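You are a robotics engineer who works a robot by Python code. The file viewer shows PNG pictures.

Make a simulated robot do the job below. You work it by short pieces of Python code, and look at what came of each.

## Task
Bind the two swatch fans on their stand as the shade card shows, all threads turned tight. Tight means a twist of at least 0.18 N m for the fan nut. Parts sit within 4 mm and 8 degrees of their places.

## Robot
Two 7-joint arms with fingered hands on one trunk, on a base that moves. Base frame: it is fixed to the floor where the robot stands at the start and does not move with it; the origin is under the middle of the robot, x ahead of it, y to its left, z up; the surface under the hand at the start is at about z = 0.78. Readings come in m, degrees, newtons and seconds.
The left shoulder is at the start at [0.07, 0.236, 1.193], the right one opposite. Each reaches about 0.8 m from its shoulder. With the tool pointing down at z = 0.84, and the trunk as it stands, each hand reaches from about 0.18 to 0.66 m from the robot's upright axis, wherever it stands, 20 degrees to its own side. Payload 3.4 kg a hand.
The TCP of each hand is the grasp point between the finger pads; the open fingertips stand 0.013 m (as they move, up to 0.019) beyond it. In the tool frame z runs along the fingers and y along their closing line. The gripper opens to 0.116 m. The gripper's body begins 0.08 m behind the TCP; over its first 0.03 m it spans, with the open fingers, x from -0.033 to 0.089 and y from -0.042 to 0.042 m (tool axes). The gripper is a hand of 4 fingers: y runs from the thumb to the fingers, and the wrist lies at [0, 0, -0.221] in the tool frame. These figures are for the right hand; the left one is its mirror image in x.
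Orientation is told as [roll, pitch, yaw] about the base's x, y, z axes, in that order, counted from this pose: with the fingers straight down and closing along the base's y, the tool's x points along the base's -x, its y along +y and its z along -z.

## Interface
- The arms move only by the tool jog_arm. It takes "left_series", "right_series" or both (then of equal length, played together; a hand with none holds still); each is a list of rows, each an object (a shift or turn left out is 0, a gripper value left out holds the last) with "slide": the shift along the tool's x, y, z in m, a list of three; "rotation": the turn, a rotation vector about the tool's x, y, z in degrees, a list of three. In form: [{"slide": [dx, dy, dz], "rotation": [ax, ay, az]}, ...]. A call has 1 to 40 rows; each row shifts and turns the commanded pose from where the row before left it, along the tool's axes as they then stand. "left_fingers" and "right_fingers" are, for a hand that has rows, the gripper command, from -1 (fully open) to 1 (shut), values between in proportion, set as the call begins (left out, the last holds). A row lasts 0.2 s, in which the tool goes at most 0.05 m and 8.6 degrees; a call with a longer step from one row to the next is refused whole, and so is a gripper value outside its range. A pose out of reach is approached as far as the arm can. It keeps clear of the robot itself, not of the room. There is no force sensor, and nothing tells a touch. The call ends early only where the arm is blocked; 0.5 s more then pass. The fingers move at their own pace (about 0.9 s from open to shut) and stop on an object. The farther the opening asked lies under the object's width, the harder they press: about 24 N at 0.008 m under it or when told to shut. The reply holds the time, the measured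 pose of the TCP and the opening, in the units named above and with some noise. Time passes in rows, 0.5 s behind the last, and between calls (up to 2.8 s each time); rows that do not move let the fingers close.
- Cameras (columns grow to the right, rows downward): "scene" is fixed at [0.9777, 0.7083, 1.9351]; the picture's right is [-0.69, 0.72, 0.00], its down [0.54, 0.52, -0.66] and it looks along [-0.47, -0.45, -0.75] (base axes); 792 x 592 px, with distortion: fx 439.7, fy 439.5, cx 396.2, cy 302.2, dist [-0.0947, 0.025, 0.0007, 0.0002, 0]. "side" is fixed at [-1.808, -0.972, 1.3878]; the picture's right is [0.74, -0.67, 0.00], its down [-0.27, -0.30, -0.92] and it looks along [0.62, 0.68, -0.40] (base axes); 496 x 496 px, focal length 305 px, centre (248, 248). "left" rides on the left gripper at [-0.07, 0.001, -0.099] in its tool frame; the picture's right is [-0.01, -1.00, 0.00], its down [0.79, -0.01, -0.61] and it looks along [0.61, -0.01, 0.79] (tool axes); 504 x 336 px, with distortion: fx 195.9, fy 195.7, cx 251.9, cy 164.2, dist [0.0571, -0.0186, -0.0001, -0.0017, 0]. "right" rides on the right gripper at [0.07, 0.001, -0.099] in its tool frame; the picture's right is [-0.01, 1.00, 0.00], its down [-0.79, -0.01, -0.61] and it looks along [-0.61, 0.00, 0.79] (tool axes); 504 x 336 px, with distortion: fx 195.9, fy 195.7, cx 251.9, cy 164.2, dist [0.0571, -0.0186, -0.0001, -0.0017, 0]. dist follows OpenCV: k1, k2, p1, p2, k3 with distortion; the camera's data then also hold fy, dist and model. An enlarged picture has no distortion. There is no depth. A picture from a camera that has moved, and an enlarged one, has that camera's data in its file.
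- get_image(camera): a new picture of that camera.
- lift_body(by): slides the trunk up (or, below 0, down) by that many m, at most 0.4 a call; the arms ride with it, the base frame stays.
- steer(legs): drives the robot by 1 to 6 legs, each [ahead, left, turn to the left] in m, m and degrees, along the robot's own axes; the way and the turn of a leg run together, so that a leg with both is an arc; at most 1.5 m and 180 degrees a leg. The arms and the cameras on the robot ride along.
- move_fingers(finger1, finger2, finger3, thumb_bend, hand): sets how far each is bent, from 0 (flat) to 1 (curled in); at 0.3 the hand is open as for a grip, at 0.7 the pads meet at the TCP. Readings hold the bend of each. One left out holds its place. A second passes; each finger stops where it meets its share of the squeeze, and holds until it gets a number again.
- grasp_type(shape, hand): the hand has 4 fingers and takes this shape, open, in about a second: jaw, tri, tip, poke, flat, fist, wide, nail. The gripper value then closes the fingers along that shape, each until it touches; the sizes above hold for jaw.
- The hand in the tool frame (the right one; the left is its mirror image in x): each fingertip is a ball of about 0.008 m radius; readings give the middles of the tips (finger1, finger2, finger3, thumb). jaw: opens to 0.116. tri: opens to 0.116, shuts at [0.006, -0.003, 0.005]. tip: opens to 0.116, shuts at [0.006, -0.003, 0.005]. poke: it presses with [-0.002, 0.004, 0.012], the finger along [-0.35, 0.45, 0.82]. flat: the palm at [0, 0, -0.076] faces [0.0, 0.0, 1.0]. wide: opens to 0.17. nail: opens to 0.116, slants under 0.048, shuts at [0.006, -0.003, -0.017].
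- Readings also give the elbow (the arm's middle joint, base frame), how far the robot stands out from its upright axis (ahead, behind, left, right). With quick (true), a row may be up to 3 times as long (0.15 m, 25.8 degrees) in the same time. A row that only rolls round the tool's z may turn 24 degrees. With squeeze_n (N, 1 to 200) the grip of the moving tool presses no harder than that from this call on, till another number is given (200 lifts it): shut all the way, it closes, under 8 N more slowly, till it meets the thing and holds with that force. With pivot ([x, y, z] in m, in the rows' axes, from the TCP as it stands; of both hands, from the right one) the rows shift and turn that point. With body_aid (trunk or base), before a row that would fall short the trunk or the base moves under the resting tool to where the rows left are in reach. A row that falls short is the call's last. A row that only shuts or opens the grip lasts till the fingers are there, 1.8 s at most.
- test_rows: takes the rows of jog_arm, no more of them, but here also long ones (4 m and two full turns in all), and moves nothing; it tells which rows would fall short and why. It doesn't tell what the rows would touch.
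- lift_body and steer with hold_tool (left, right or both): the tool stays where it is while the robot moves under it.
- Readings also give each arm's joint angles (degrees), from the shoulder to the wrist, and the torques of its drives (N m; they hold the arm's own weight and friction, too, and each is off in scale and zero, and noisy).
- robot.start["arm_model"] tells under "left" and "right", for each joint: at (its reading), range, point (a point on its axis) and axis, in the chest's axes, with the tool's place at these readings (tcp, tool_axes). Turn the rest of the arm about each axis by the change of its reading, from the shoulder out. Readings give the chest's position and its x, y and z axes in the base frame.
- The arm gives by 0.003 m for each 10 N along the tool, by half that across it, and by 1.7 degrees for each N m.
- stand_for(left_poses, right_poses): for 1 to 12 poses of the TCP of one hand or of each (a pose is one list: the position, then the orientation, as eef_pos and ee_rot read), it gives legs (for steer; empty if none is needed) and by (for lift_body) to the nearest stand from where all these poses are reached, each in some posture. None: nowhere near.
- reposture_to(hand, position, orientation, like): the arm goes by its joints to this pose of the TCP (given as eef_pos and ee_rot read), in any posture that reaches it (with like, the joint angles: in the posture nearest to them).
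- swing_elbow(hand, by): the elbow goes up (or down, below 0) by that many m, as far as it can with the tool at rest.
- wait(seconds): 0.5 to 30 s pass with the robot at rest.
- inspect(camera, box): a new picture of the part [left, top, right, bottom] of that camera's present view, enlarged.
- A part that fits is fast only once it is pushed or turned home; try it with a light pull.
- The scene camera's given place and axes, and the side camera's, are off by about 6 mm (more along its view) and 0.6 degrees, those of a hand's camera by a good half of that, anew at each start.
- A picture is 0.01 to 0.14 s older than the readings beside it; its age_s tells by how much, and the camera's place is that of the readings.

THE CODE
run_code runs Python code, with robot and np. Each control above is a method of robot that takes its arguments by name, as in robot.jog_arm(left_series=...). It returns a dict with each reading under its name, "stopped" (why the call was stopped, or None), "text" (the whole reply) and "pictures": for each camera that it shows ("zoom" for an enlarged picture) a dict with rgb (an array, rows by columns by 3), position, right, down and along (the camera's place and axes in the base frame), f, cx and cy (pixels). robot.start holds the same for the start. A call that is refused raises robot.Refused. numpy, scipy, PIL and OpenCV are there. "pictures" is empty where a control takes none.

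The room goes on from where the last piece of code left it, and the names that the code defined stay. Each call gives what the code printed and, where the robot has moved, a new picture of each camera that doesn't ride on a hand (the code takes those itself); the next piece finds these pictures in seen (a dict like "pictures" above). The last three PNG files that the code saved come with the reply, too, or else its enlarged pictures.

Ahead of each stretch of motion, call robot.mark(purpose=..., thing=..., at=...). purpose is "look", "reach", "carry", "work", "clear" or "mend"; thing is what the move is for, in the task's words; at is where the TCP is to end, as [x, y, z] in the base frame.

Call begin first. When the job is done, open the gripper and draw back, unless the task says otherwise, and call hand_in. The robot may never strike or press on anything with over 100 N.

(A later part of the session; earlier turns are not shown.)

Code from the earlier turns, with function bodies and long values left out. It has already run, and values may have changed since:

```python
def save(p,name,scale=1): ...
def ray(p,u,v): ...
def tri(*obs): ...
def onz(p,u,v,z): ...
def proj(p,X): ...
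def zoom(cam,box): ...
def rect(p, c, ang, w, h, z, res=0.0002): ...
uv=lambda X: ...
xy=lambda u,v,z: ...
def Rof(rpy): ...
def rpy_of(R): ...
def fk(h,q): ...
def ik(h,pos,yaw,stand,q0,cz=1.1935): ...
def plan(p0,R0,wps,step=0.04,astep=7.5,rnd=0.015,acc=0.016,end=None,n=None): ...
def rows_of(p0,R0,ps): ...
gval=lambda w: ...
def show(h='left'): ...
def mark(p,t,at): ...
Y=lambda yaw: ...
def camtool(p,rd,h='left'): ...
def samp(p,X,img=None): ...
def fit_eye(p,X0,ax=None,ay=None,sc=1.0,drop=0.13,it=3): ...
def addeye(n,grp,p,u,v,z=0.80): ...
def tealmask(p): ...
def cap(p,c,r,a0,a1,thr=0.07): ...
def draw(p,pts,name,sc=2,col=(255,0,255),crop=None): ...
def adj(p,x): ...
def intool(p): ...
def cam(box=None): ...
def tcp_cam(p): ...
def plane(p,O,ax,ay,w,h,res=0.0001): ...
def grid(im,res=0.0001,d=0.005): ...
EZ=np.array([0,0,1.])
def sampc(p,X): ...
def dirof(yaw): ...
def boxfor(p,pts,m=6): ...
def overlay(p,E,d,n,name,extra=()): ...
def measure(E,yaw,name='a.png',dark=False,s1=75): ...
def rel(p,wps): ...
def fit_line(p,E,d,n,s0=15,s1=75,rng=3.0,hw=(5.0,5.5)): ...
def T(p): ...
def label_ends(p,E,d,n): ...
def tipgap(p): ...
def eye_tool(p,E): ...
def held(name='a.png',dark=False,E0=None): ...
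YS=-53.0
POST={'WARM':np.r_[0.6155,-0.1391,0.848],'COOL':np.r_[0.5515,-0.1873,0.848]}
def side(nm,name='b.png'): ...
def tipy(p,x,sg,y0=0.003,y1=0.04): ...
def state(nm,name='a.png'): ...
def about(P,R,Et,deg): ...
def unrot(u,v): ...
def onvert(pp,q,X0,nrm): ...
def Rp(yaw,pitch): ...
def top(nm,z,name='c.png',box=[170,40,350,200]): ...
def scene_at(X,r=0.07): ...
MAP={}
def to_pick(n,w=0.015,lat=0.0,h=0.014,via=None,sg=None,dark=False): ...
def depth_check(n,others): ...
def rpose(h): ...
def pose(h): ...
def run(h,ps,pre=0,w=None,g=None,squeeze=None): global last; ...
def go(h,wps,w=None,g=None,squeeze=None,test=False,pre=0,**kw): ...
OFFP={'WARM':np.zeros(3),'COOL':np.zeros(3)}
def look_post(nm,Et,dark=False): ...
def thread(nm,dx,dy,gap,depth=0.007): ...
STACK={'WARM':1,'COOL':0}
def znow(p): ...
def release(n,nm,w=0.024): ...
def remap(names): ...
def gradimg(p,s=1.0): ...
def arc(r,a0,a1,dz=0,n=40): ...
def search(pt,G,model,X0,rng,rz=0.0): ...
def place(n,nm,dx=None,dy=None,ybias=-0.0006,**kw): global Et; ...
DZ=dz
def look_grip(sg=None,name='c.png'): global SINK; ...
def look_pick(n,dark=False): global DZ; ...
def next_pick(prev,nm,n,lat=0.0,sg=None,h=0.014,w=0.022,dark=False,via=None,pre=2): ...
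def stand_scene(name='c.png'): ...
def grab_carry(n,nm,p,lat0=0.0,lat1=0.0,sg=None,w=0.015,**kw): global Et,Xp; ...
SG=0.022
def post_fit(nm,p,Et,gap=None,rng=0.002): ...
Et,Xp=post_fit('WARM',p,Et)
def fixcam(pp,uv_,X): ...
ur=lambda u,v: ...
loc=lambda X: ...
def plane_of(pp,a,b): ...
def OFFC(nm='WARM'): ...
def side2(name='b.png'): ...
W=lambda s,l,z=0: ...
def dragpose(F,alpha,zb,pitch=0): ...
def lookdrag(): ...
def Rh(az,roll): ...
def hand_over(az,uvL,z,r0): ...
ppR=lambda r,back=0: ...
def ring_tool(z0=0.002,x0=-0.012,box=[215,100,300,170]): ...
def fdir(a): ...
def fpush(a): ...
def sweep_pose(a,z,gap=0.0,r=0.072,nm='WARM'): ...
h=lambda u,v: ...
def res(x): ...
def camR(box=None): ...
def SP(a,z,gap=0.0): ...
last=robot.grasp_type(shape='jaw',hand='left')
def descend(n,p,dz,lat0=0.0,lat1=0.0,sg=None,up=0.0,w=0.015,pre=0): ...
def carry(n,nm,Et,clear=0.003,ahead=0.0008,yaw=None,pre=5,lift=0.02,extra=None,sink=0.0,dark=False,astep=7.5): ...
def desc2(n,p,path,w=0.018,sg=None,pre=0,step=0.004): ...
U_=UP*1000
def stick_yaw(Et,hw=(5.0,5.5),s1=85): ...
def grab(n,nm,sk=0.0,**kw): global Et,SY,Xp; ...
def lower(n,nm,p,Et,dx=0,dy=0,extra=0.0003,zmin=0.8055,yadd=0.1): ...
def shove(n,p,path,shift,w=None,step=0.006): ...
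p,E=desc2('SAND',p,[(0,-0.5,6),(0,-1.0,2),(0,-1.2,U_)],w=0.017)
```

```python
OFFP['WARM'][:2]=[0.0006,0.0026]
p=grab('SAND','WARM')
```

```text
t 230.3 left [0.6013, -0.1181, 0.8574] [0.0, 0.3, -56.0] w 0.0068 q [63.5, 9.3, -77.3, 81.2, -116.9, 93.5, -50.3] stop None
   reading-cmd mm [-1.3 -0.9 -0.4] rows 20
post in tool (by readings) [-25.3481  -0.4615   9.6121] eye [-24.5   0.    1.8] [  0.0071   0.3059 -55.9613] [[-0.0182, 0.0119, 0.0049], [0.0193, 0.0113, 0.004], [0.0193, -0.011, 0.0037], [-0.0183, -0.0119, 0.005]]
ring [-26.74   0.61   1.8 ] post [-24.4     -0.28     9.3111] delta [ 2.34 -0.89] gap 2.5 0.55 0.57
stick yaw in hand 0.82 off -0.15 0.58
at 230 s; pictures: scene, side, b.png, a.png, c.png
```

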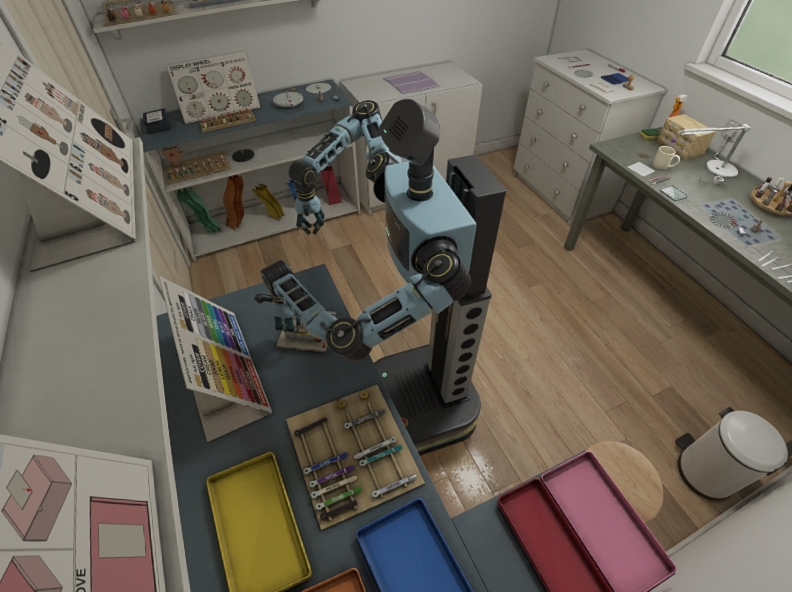

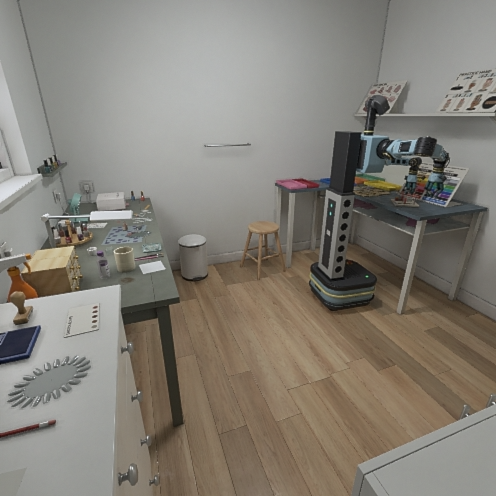

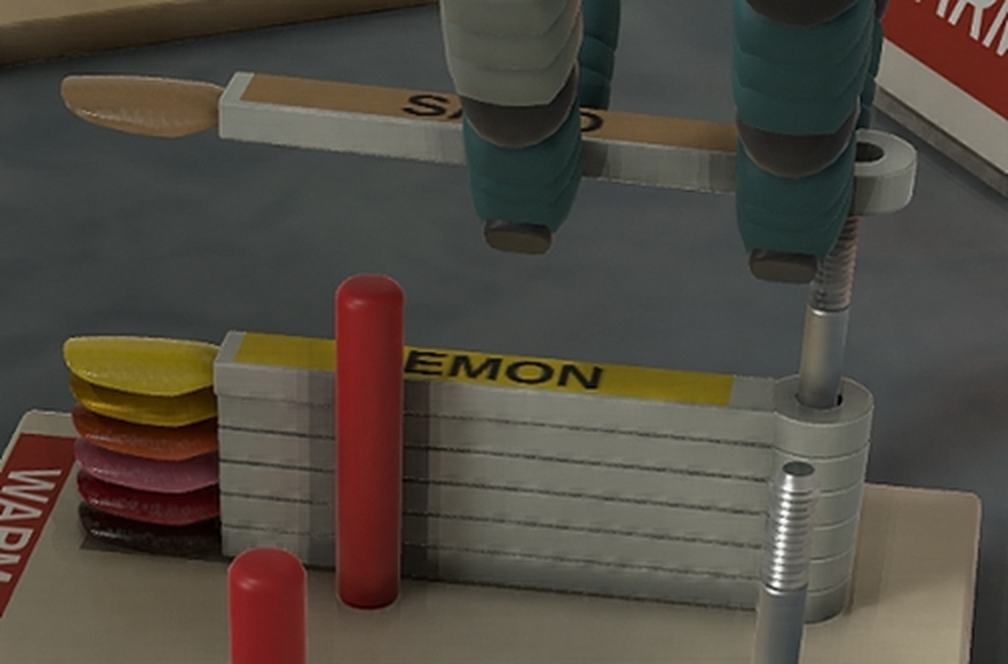

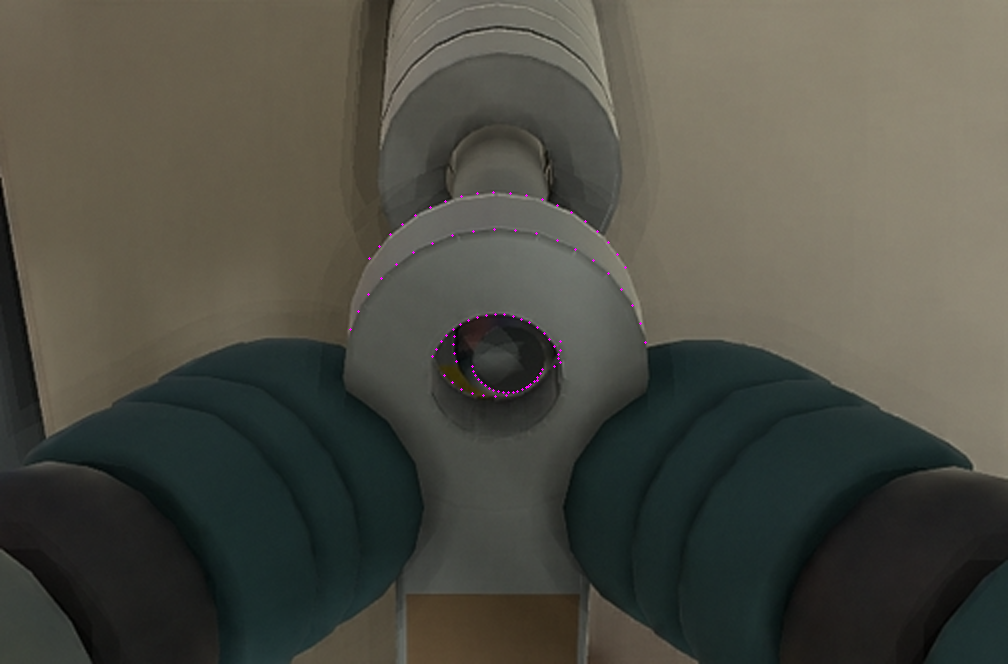

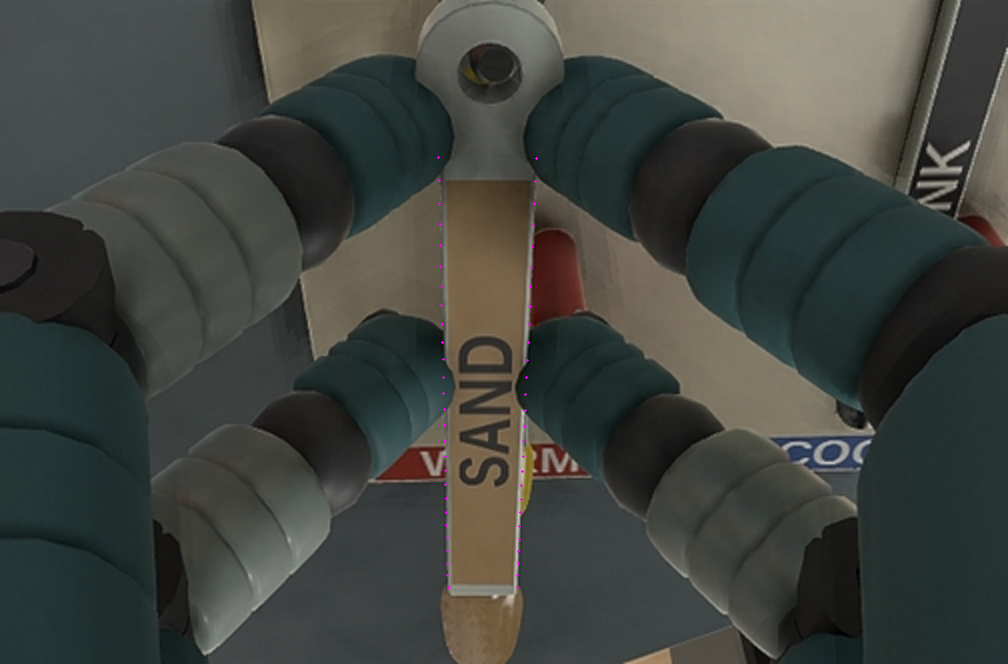

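```python
p=place('SAND','WARM',dx=0.0022,dy=-0.0012)
```

```text
t 231.9 left [0.5987, -0.1171, 0.8511] [0.0, 0.3, -56.0] w 0.0067 q [61.6, 9.1, -76.6, 81.2, -118.9, 93.4, -50.5] stop None
   reading-cmd mm [-1.7 -1.1  2.8] rows 6
post in tool (by readings) [-28.4691   1.7852   1.2261] eye [-26.74   0.61   1.8 ] [  0.0207   0.3474 -55.942 ] [[-0.0182, 0.0119, 0.0049], [0.0193, 0.0113, 0.004], [0.0193, -0.011, 0.0037], [-0.0193, -0.0099, 0.0053]]
threaded: ring moved [-0.11  0.19] post-ring [0.93 0.48 0.19] 0.47 0.38
cmd offset at post [0.8422 2.1012]
t 233.3 left [0.5966, -0.1159, 0.8309] [0.1, 0.1, -53.9] w 0.0063 q [60.0, 8.8, -77.7, 79.4, -120.4, 91.0, -49.2] stop None
   reading-cmd mm [-3.   0.3  4.1] rows 5
z 0.8313771000903137 want 0.8285000000000001 [[-0.0187, 0.0091, 0.0044], [0.0203, 0.0098, 0.0034], [0.0193, -0.008, 0.0034], [-0.0181, -0.0079, 0.0028]]
at 235 s; pictures: scene, side, c.png, b.png, a.png
```

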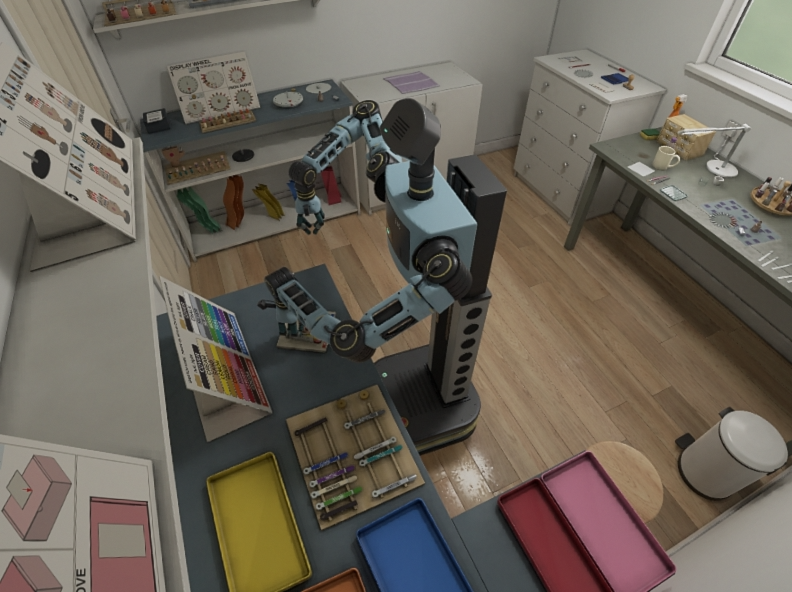

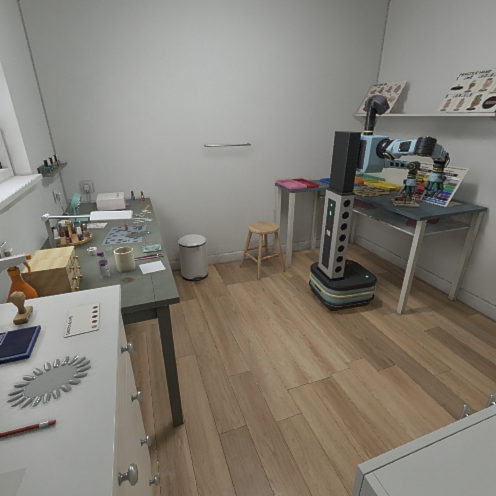

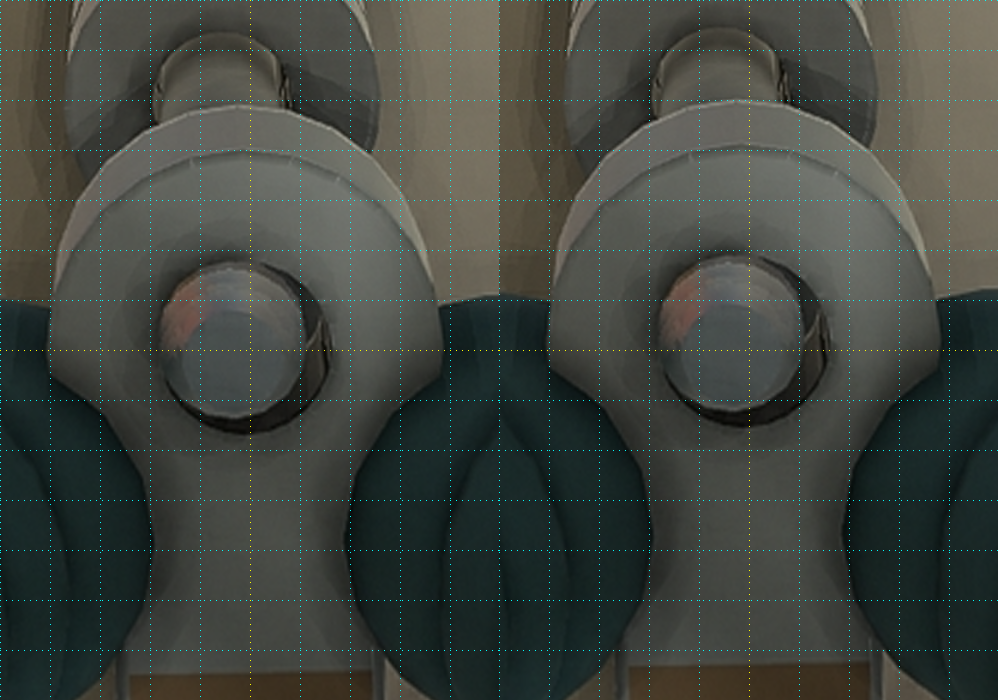

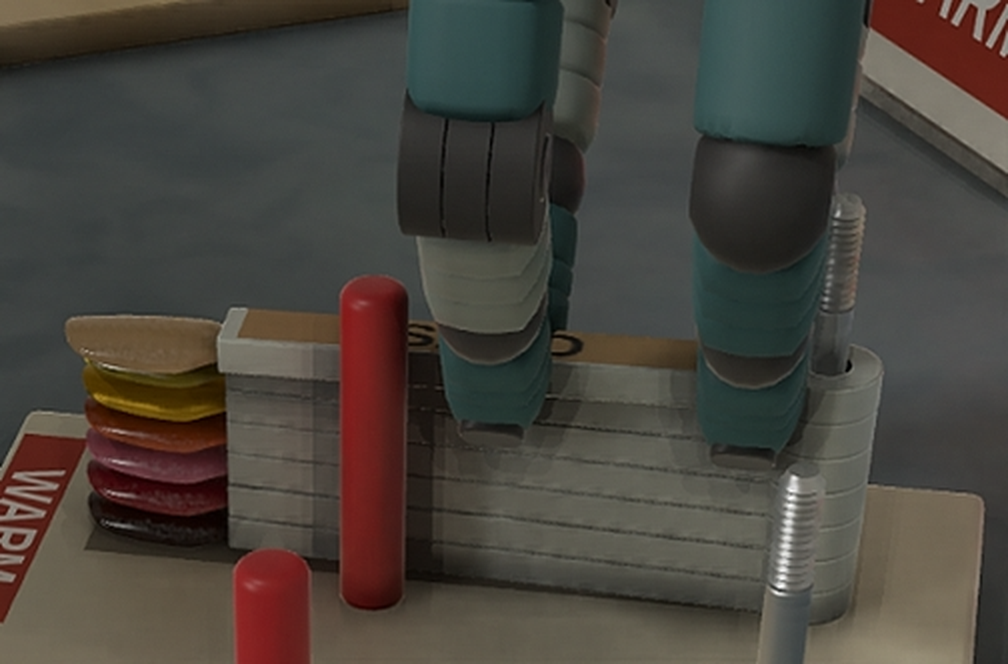

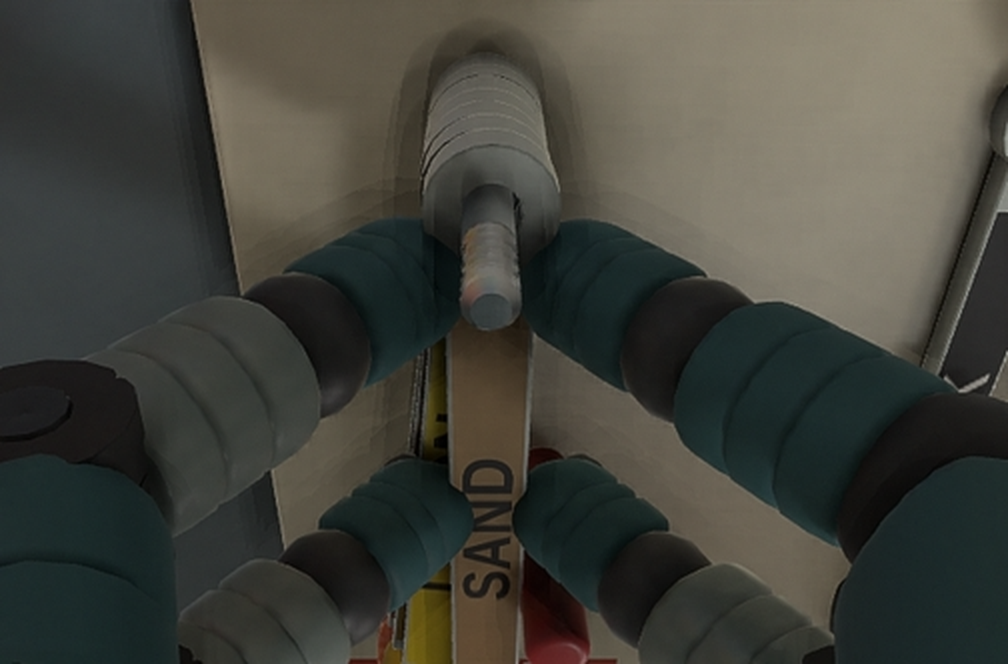

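```python
P,R=pose('left');Pe,Re=about(P,R,Et,1.0);Pe=Pe+Re@np.array([-0.0005,0,0]);Pe[2]=0.8052
mark('mend','warm swatch fan',Pe)
go('left',[(Pe,Re)],w=0.032,pre=3,step=0.010,acc=0.006)
p=cam([150,70,370,230]);save(p,'c.png',2);print(znow(p),last['left_fingertips'])
side('WARM')
```

```text
t 237.6 left [0.5974, -0.1176, 0.8079] [-0.1, 0.4, -53.0] w 0.0326 q [58.5, 7.6, -79.0, 76.0, -121.5, 88.3, -49.6] stop None
   reading-cmd mm [-2.1 -0.7  2.7] rows 6
0.8071511600448428 [[-0.0193, 0.0238, 0.0038], [0.0189, 0.0244, 0.004], [0.0195, -0.0244, 0.0055], [-0.0189, -0.0242, 0.0037]]
at 238 s; pictures: scene, side, c.png, b.png
```

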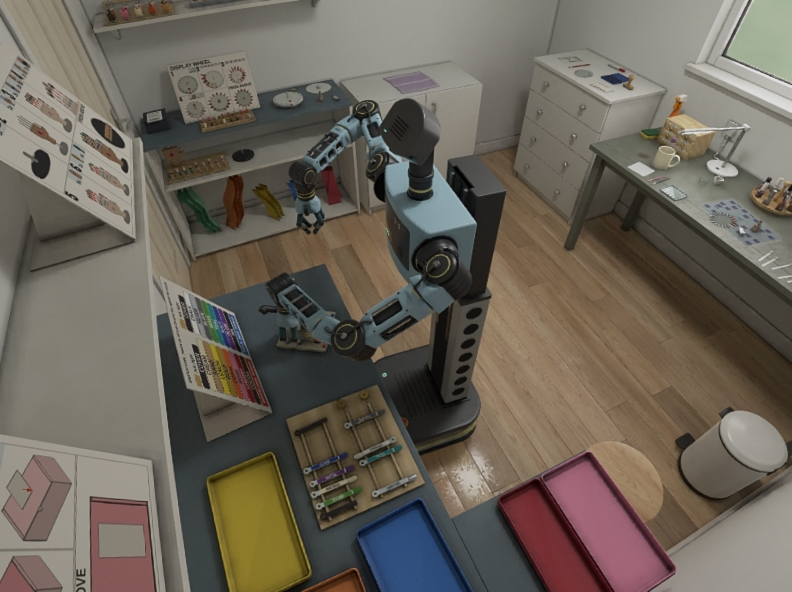

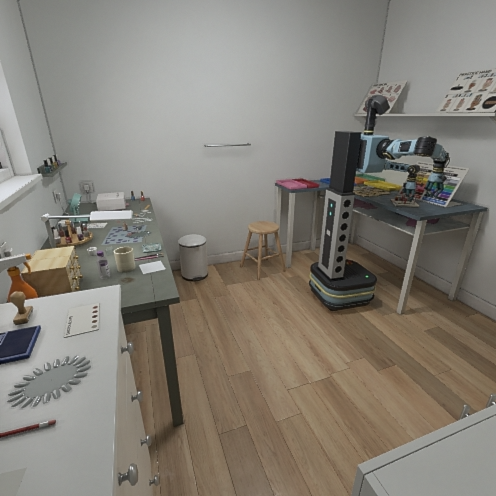

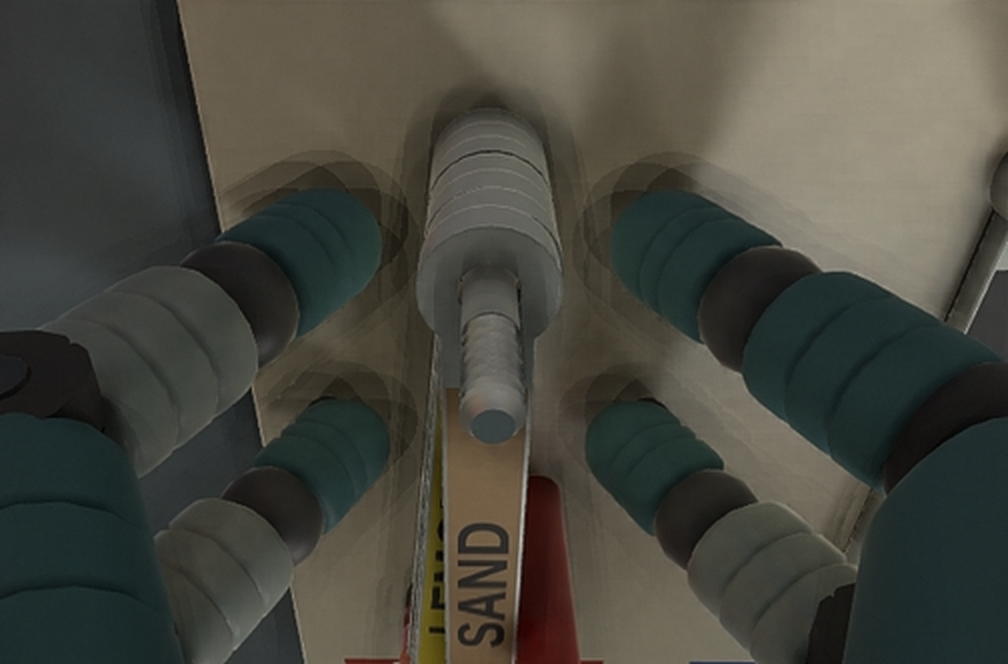

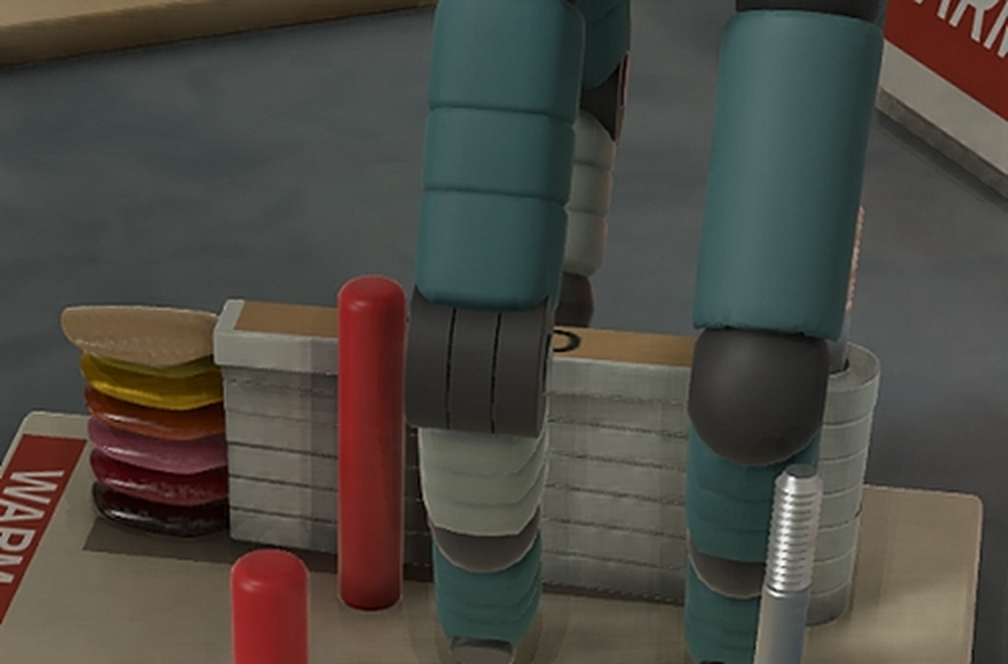

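```python
P,R=pose('left');Pe,Re=about(P,R,Et,0.6);Pe=Pe+Re@np.array([0,0.0003,0])-[0,0,0.001]
run('left',[(Pe,Re)]*5,w=0.008,squeeze=6)
p=cam([150,70,370,260]);save(p,'c.png',2);print(znow(p),last['left_fingertips'])
side('WARM')
```

```text
t 238.6 left [0.5983, -0.1181, 0.8062] [0.1, 0.4, -52.4] w 0.0129 q [58.4, 7.7, -79.1, 75.9, -121.7, 88.2, -49.1] stop None
   reading-cmd mm [-1.2 -1.3  2. ] rows 5
0.8054945297877775 [[-0.0189, 0.0103, 0.0035], [0.0189, 0.0102, 0.0032], [0.0178, -0.0098, 0.0026], [-0.0197, -0.0111, 0.0037]]
at 239 s; pictures: scene, side, c.png, b.png
```

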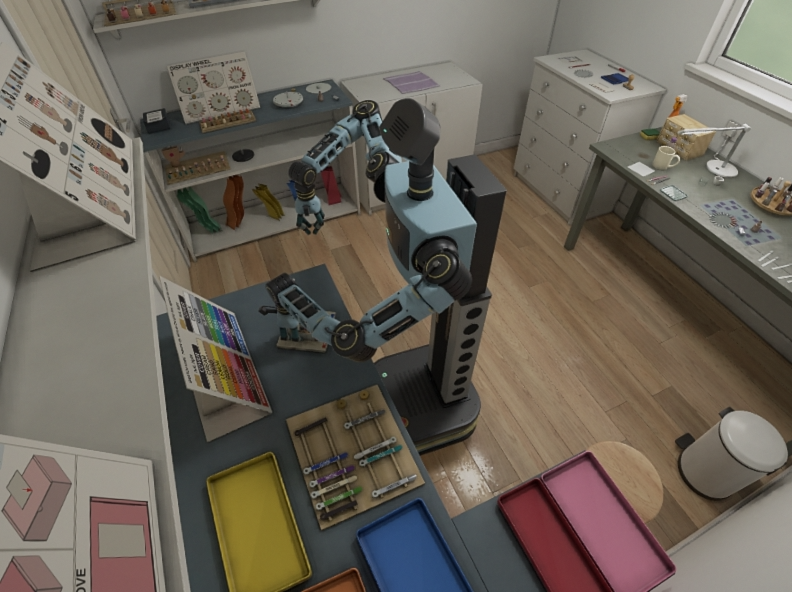

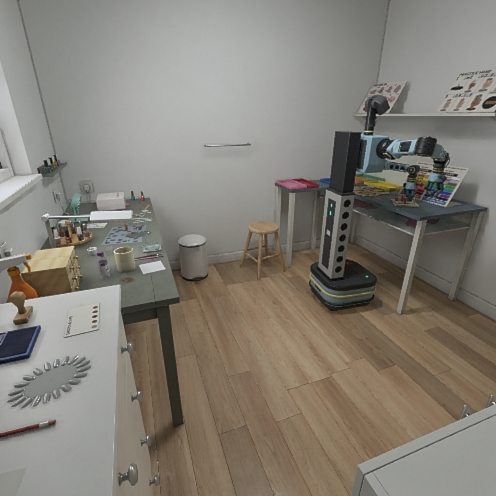

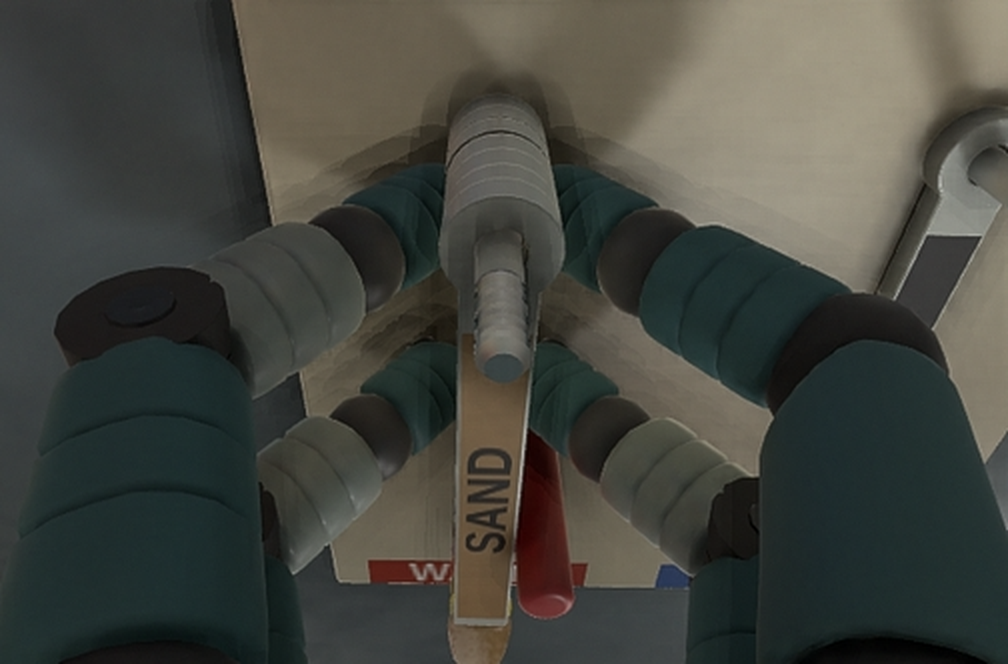

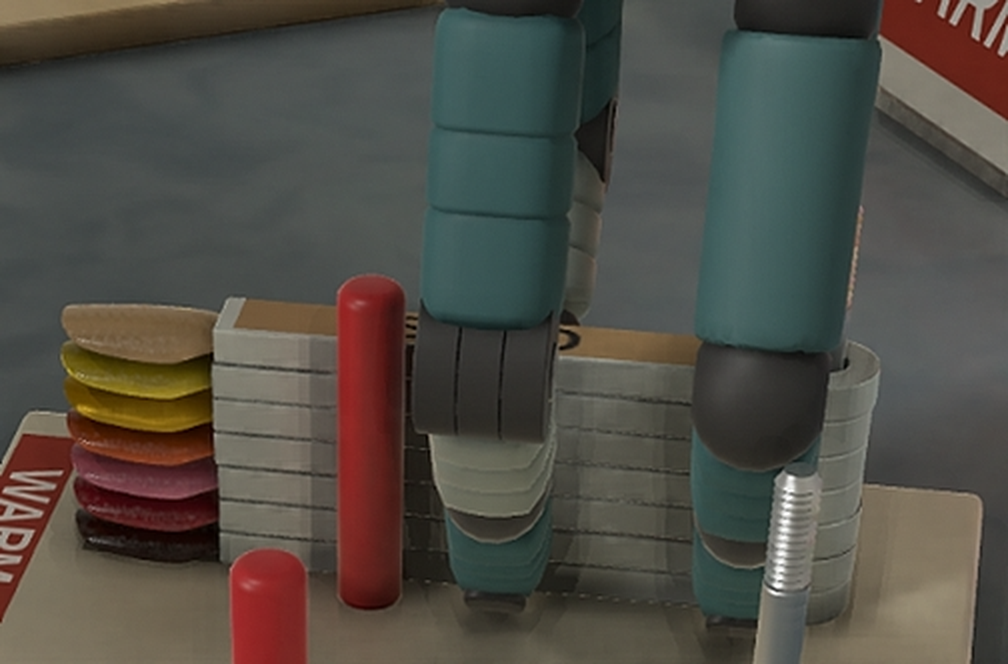

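```python
p=next_pick('SAND','WARM','PLUM',lat=-0.002,w=0.026,pre=2,h=0.014)
def nb(n,p,names):
    E,yaw=MAP[n];ly=Y(yaw)[:,1]
    for m in names:
        pe=cam(boxfor(cam(),[MAP[m][0]+[0.014,0.014,0],MAP[m][0]-[0.014,0.014,0],MAP[m][0]+[0.014,-0.014,0],MAP[m][0]-[0.014,-0.014,0]]))
        X,ri,ro,e=fit_eye(pe,MAP[m][0]);print(m,'along',round((X-E)@dirof(yaw)*1000,1),'lateral',round((X-E)@ly*1000,1),round(ri,2),round(ro,2),round(e,2))
        if e<0.2: MAP[m][0]=X
nb('PLUM',p,['CREAM','NAVY'])
```

```text
t 243.0 left [0.8406, 0.2921, 0.8188] [-0.1, 0.3, -22.5] w 0.026 q [49.2, 65.6, -61.6, 77.7, -103.4, 77.6, -75.4] stop None
   reading-cmd mm [ 0.1 -0.5  0.8] rows 16
eye in tool [-23.7706   1.7521  17.7162] ri,ro 3.56 7.63 0.05 DZ mm 2.4 by reading 2.0 yaw -22.14 off -0.3 0.74
CREAM along -4.4 lateral 27.1 3.45 7.81 0.03
NAVY along -3.9 lateral -37.7 3.6 7.67 0.04
at 243 s; pictures: scene, side, b.png, c.png, a.png
```

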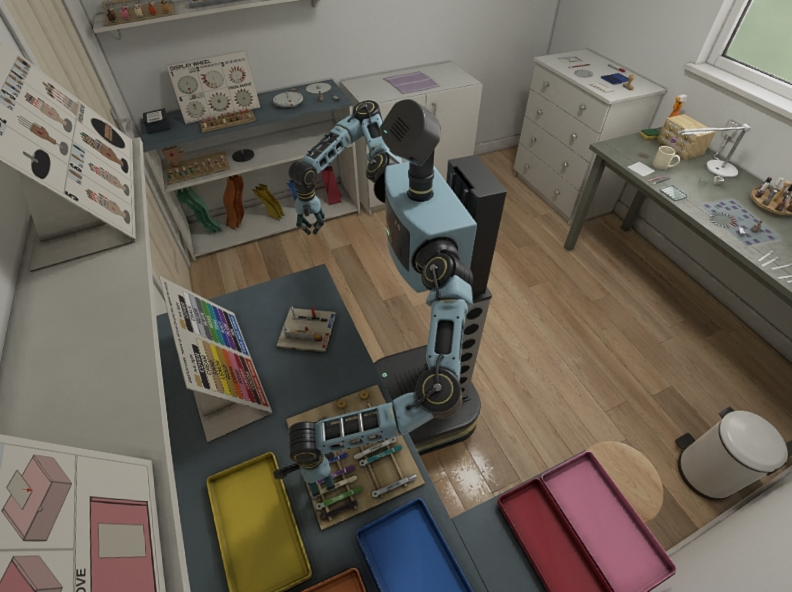

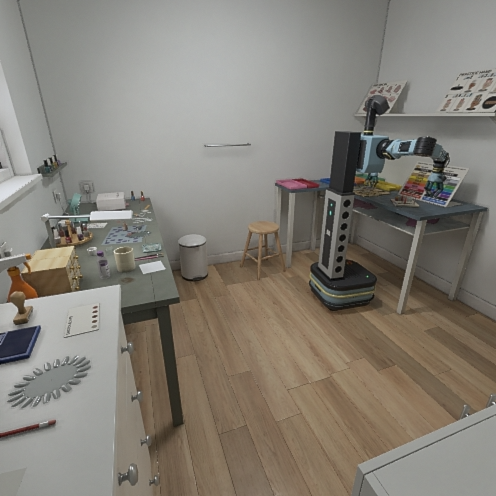

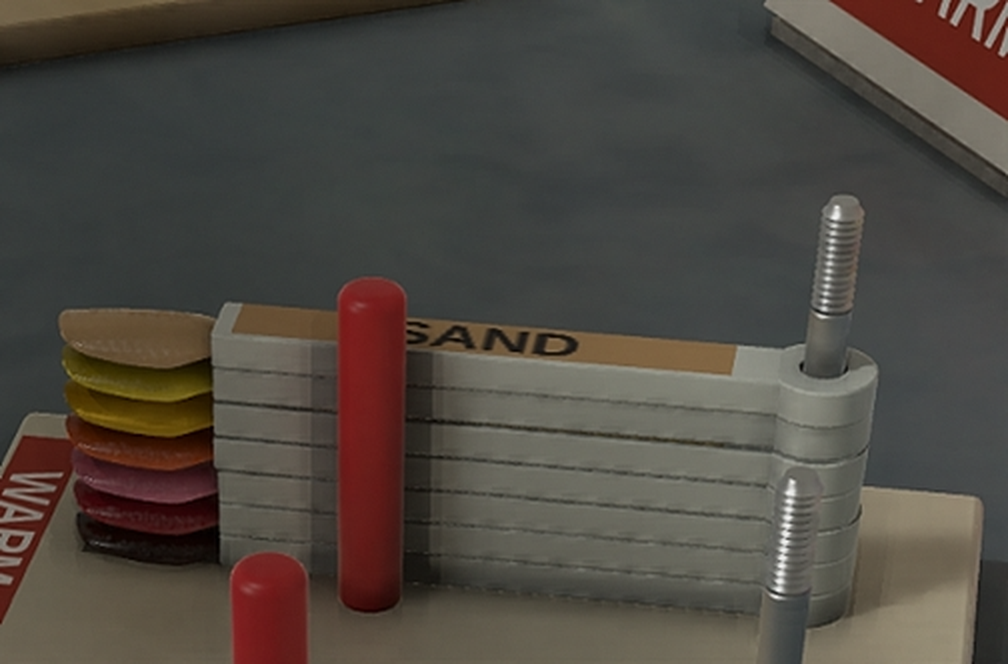

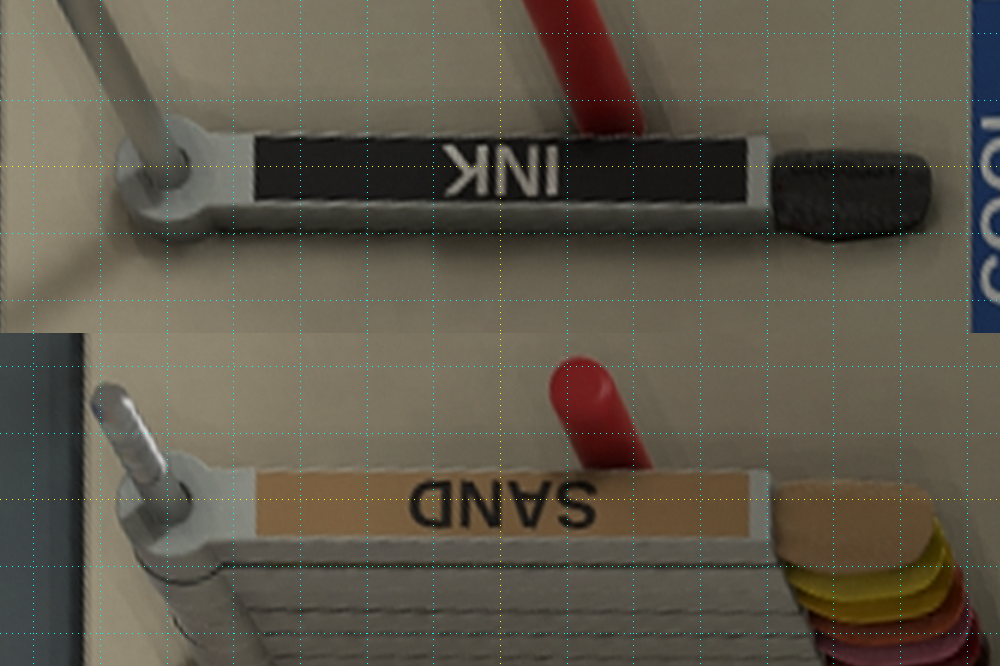

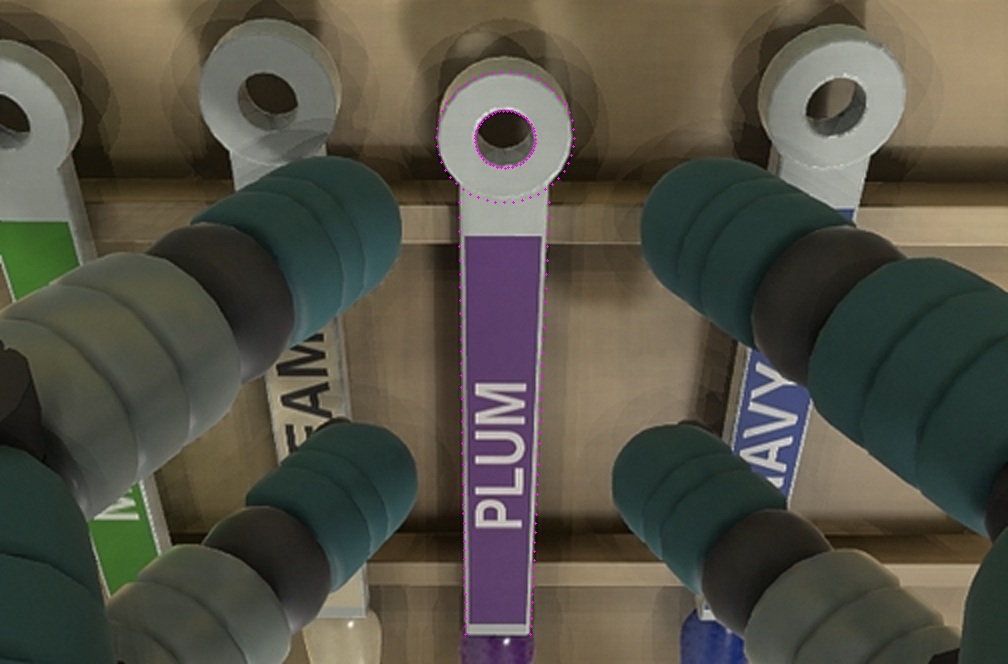

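```python
U_=-3.0
p,E=desc2('PLUM',p,[(0,-2.5,10),(0,-2.5,6.5),(0,-4.8,4.7),(0,-6.3,2),(0,-5.4,U_)],w=0.0165,pre=1,step=0.0035)
```

```text
t 245.2 left [0.8403, 0.2872, 0.8033] [0.4, -0.2, -21.9] w 0.0155 q [48.0, 64.1, -62.3, 76.4, -104.7, 75.3, -74.4] stop None
   reading-cmd mm [ 0.5 -1.7  3.3] rows 7
grip: eye in tool [-21.1039   0.2096   5.    ] 3.71 7.92 0.07 too high by mm -2.0 -2.1 [[-0.0185, 0.0156, 0.0048], [0.0198, 0.0165, 0.0048], [0.0193, -0.0154, 0.0055], [-0.0181, -0.0162, 0.005]]
sink 1.4 [8.6, 6.46, 4.67, 0.63, -0.06, 0.09, 0.05]
at 245 s; pictures: scene, side, c.png
```

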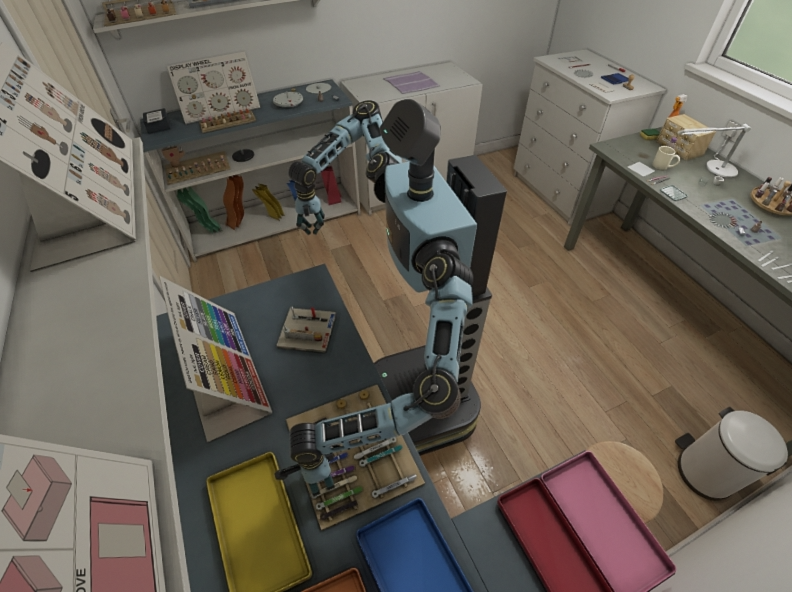

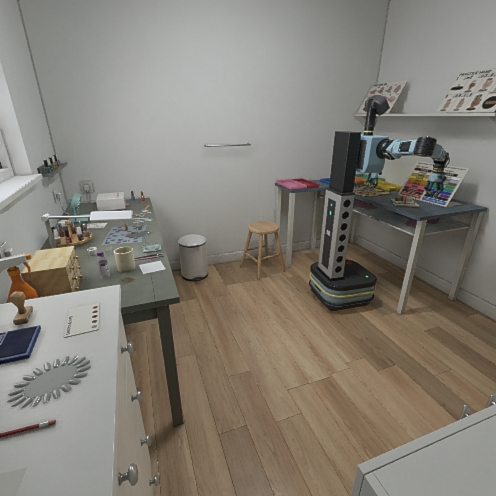

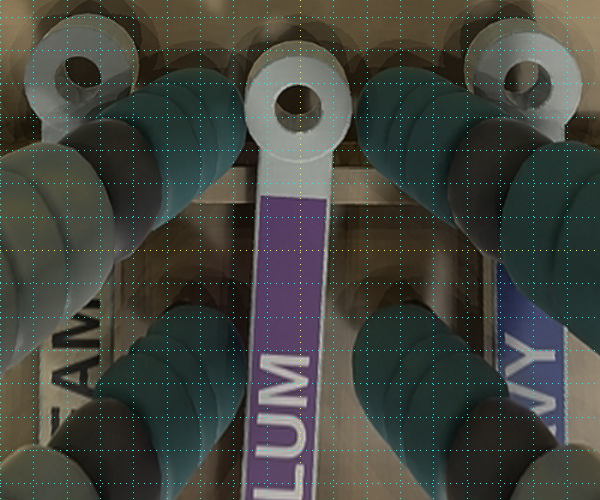

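```python
GAP=0.0045
def lower(n,nm,p,Et,dx=0,dy=0,extra=0.0,zmin=0.8055,yadd=0.1):
    P,R=pose('left');P=P+R@np.array([dx,dy,0])
    e=P+R@Et-POST[nm];print('cmd offset at post',e[:2]*1000);OFFP[nm][:2]=e[:2]
    zt=max(0.792+0.005*STACK[nm]+0.005+Et[2]+GAP+extra,zmin);dz=zt-znow(p)
    yw=YS+yadd-SY-rpy_of(tcp_cam(p)[1])[2]
    Pe,Re=about(P+[0,0,dz],R,Et,yw);Pb=P+[0,0,min(dz+0.004,-0.001)];Pm,Rm=about(P+[0,0,min(dz+0.0015,-0.001)],R,Et,yw*0.85)
    mark('carry',n+' swatch stick',Pe)
    go('left',[(Pb,None),(Pm,Rm),(Pe,Re)],step=0.010,astep=3,acc=0.005,end=0.003,rnd=0)
    side(nm);p=cam([170,70,350,210]);save(p,'a.png',2);print('z',znow(p),'want',zt,last['left_fingertips']);return p
OFFP['COOL'][:2]=[0.0007,0.003]
p=grab('PLUM','COOL',lift=0.028)
```

```text
t 250.3 left [0.5375, -0.166, 0.8592] [-0.1, 0.3, -56.2] w 0.0076 q [63.4, -2.7, -79.4, 75.2, -118.6, 93.7, -44.1] stop None
   reading-cmd mm [-1.3 -1.1  1.4] rows 23
post in tool (by readings) [-24.5098  -0.6921   9.9196] eye [-24.5   0.    1.8] [ -0.0988   0.3071 -56.176 ] [[-0.0192, 0.0112, 0.0038], [0.0189, 0.0114, 0.0034], [0.0189, -0.0111, 0.0037], [-0.0186, -0.0114, 0.0044]]
ring [-26.74   0.16   1.8 ] post [-24.17    -0.66    10.3623] delta [ 2.57 -0.82] gap 3.6 0.49 0.62
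stick yaw in hand -0.04 off 0.11 0.66
at 250 s; pictures: scene, side, b.png, a.png, c.png
```

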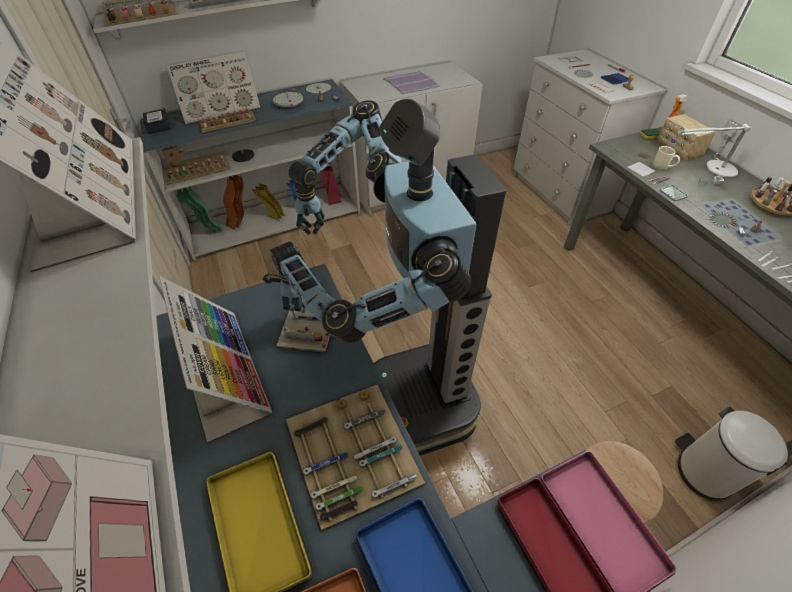

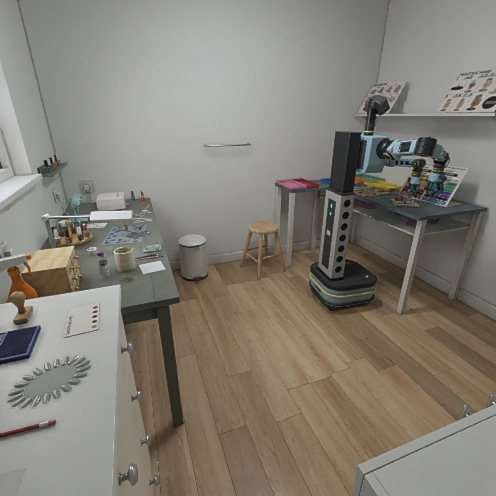

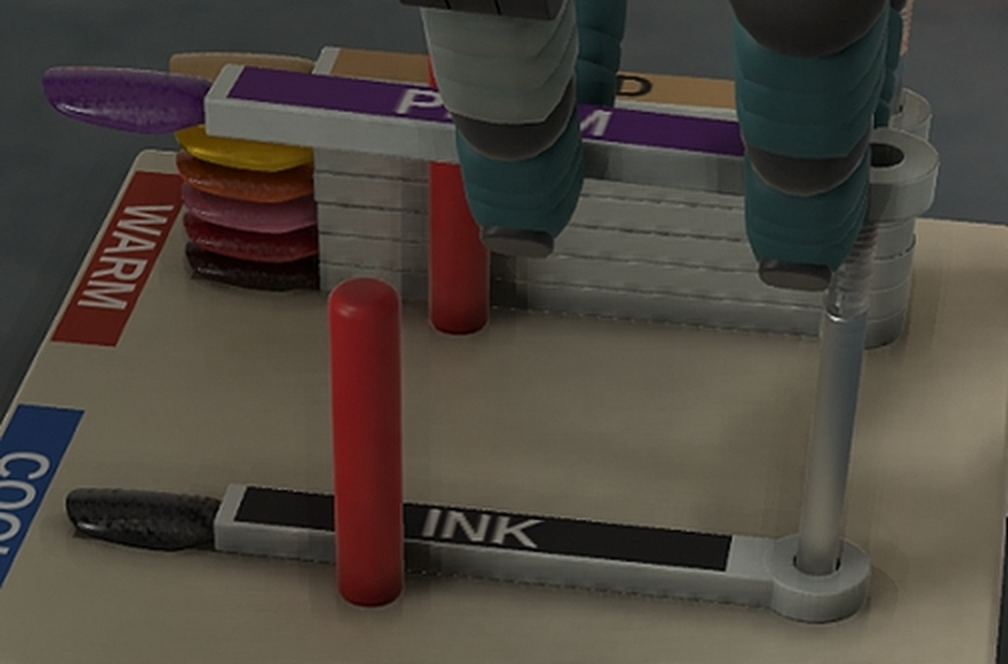

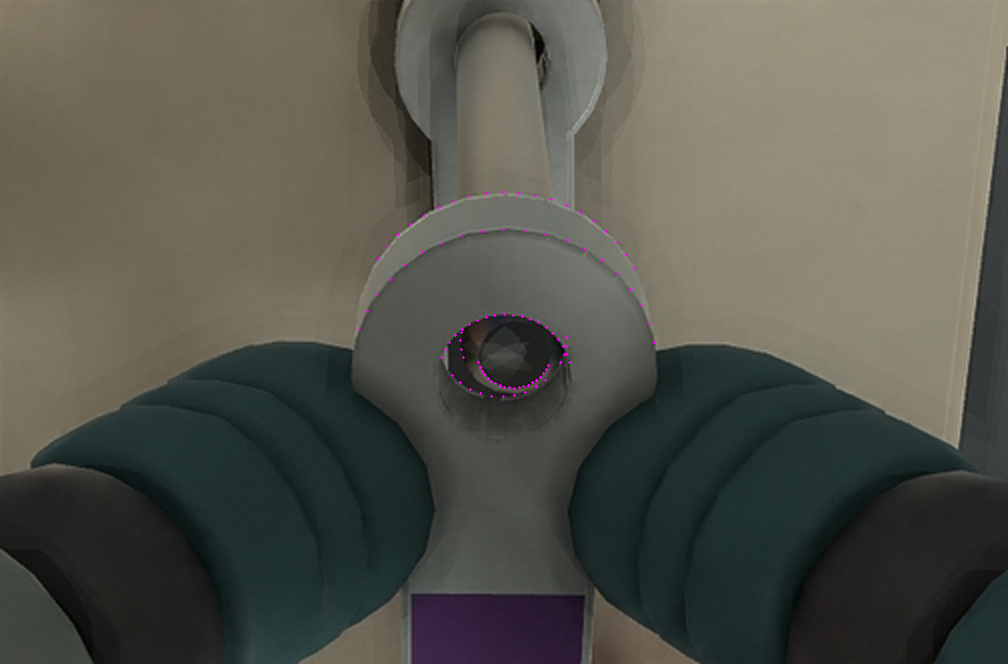

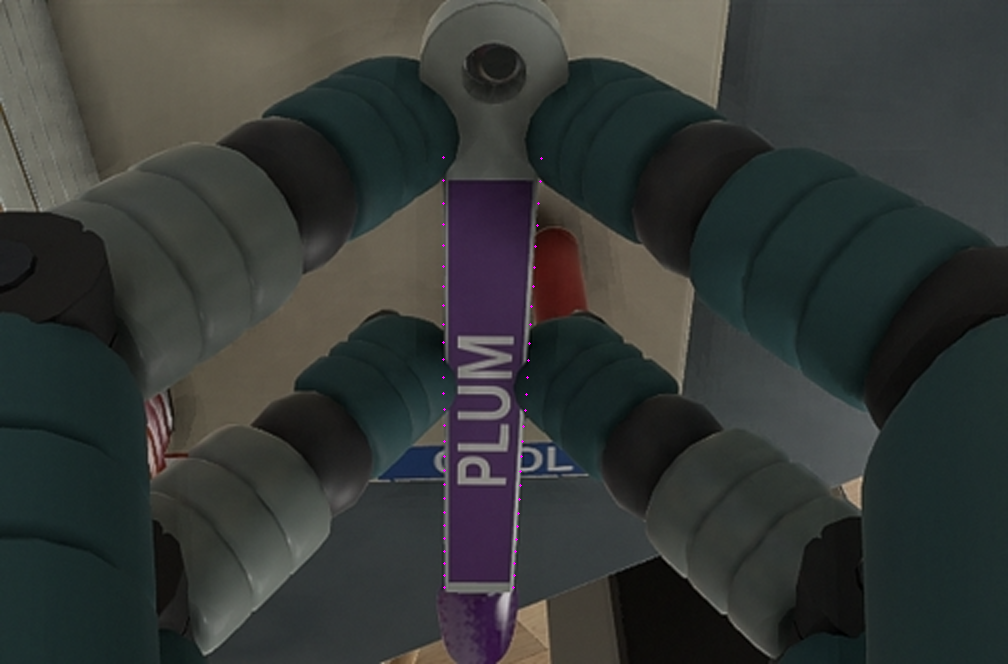

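```python
p=place('PLUM','COOL',dx=0.0026,dy=-0.0007,extra=0.0)
```

```text
t 251.8 left [0.536, -0.1623, 0.8479] [-0.1, 0.3, -56.2] w 0.0079 q [62.4, -2.3, -80.3, 75.4, -119.2, 92.6, -43.9] stop None
   reading-cmd mm [-0.8  0.9  0.6] rows 6
post in tool (by readings) [-28.846   -0.0953  -1.0881] eye [-26.74   0.16   1.8 ] [ -0.157    0.3296 -56.2546] [[-0.0192, 0.0112, 0.0038], [0.0189, 0.0114, 0.0034], [0.0189, -0.0111, 0.0037], [-0.0186, -0.0114, 0.0044]]
threaded: ring moved [-0.18 -0.33] post-ring [ 0.14 -0.01 -2.57] 0.45 0.41
cmd offset at post [0.1463 1.9644]
t 253.5 left [0.5352, -0.1646, 0.8098] [0.1, 0.3, -52.9] w 0.0083 q [58.3, -3.7, -81.6, 70.6, -123.0, 88.7, -43.0] stop None
   reading-cmd mm [-0.1 -0.5  1.5] rows 7
z 0.8089267283103573 want 0.8083 [[-0.0192, 0.0112, 0.0038], [0.0189, 0.0114, 0.0034], [0.0189, -0.0111, 0.0037], [-0.0186, -0.0114, 0.0044]]
at 254 s; pictures: scene, side, c.png, b.png, a.png
```

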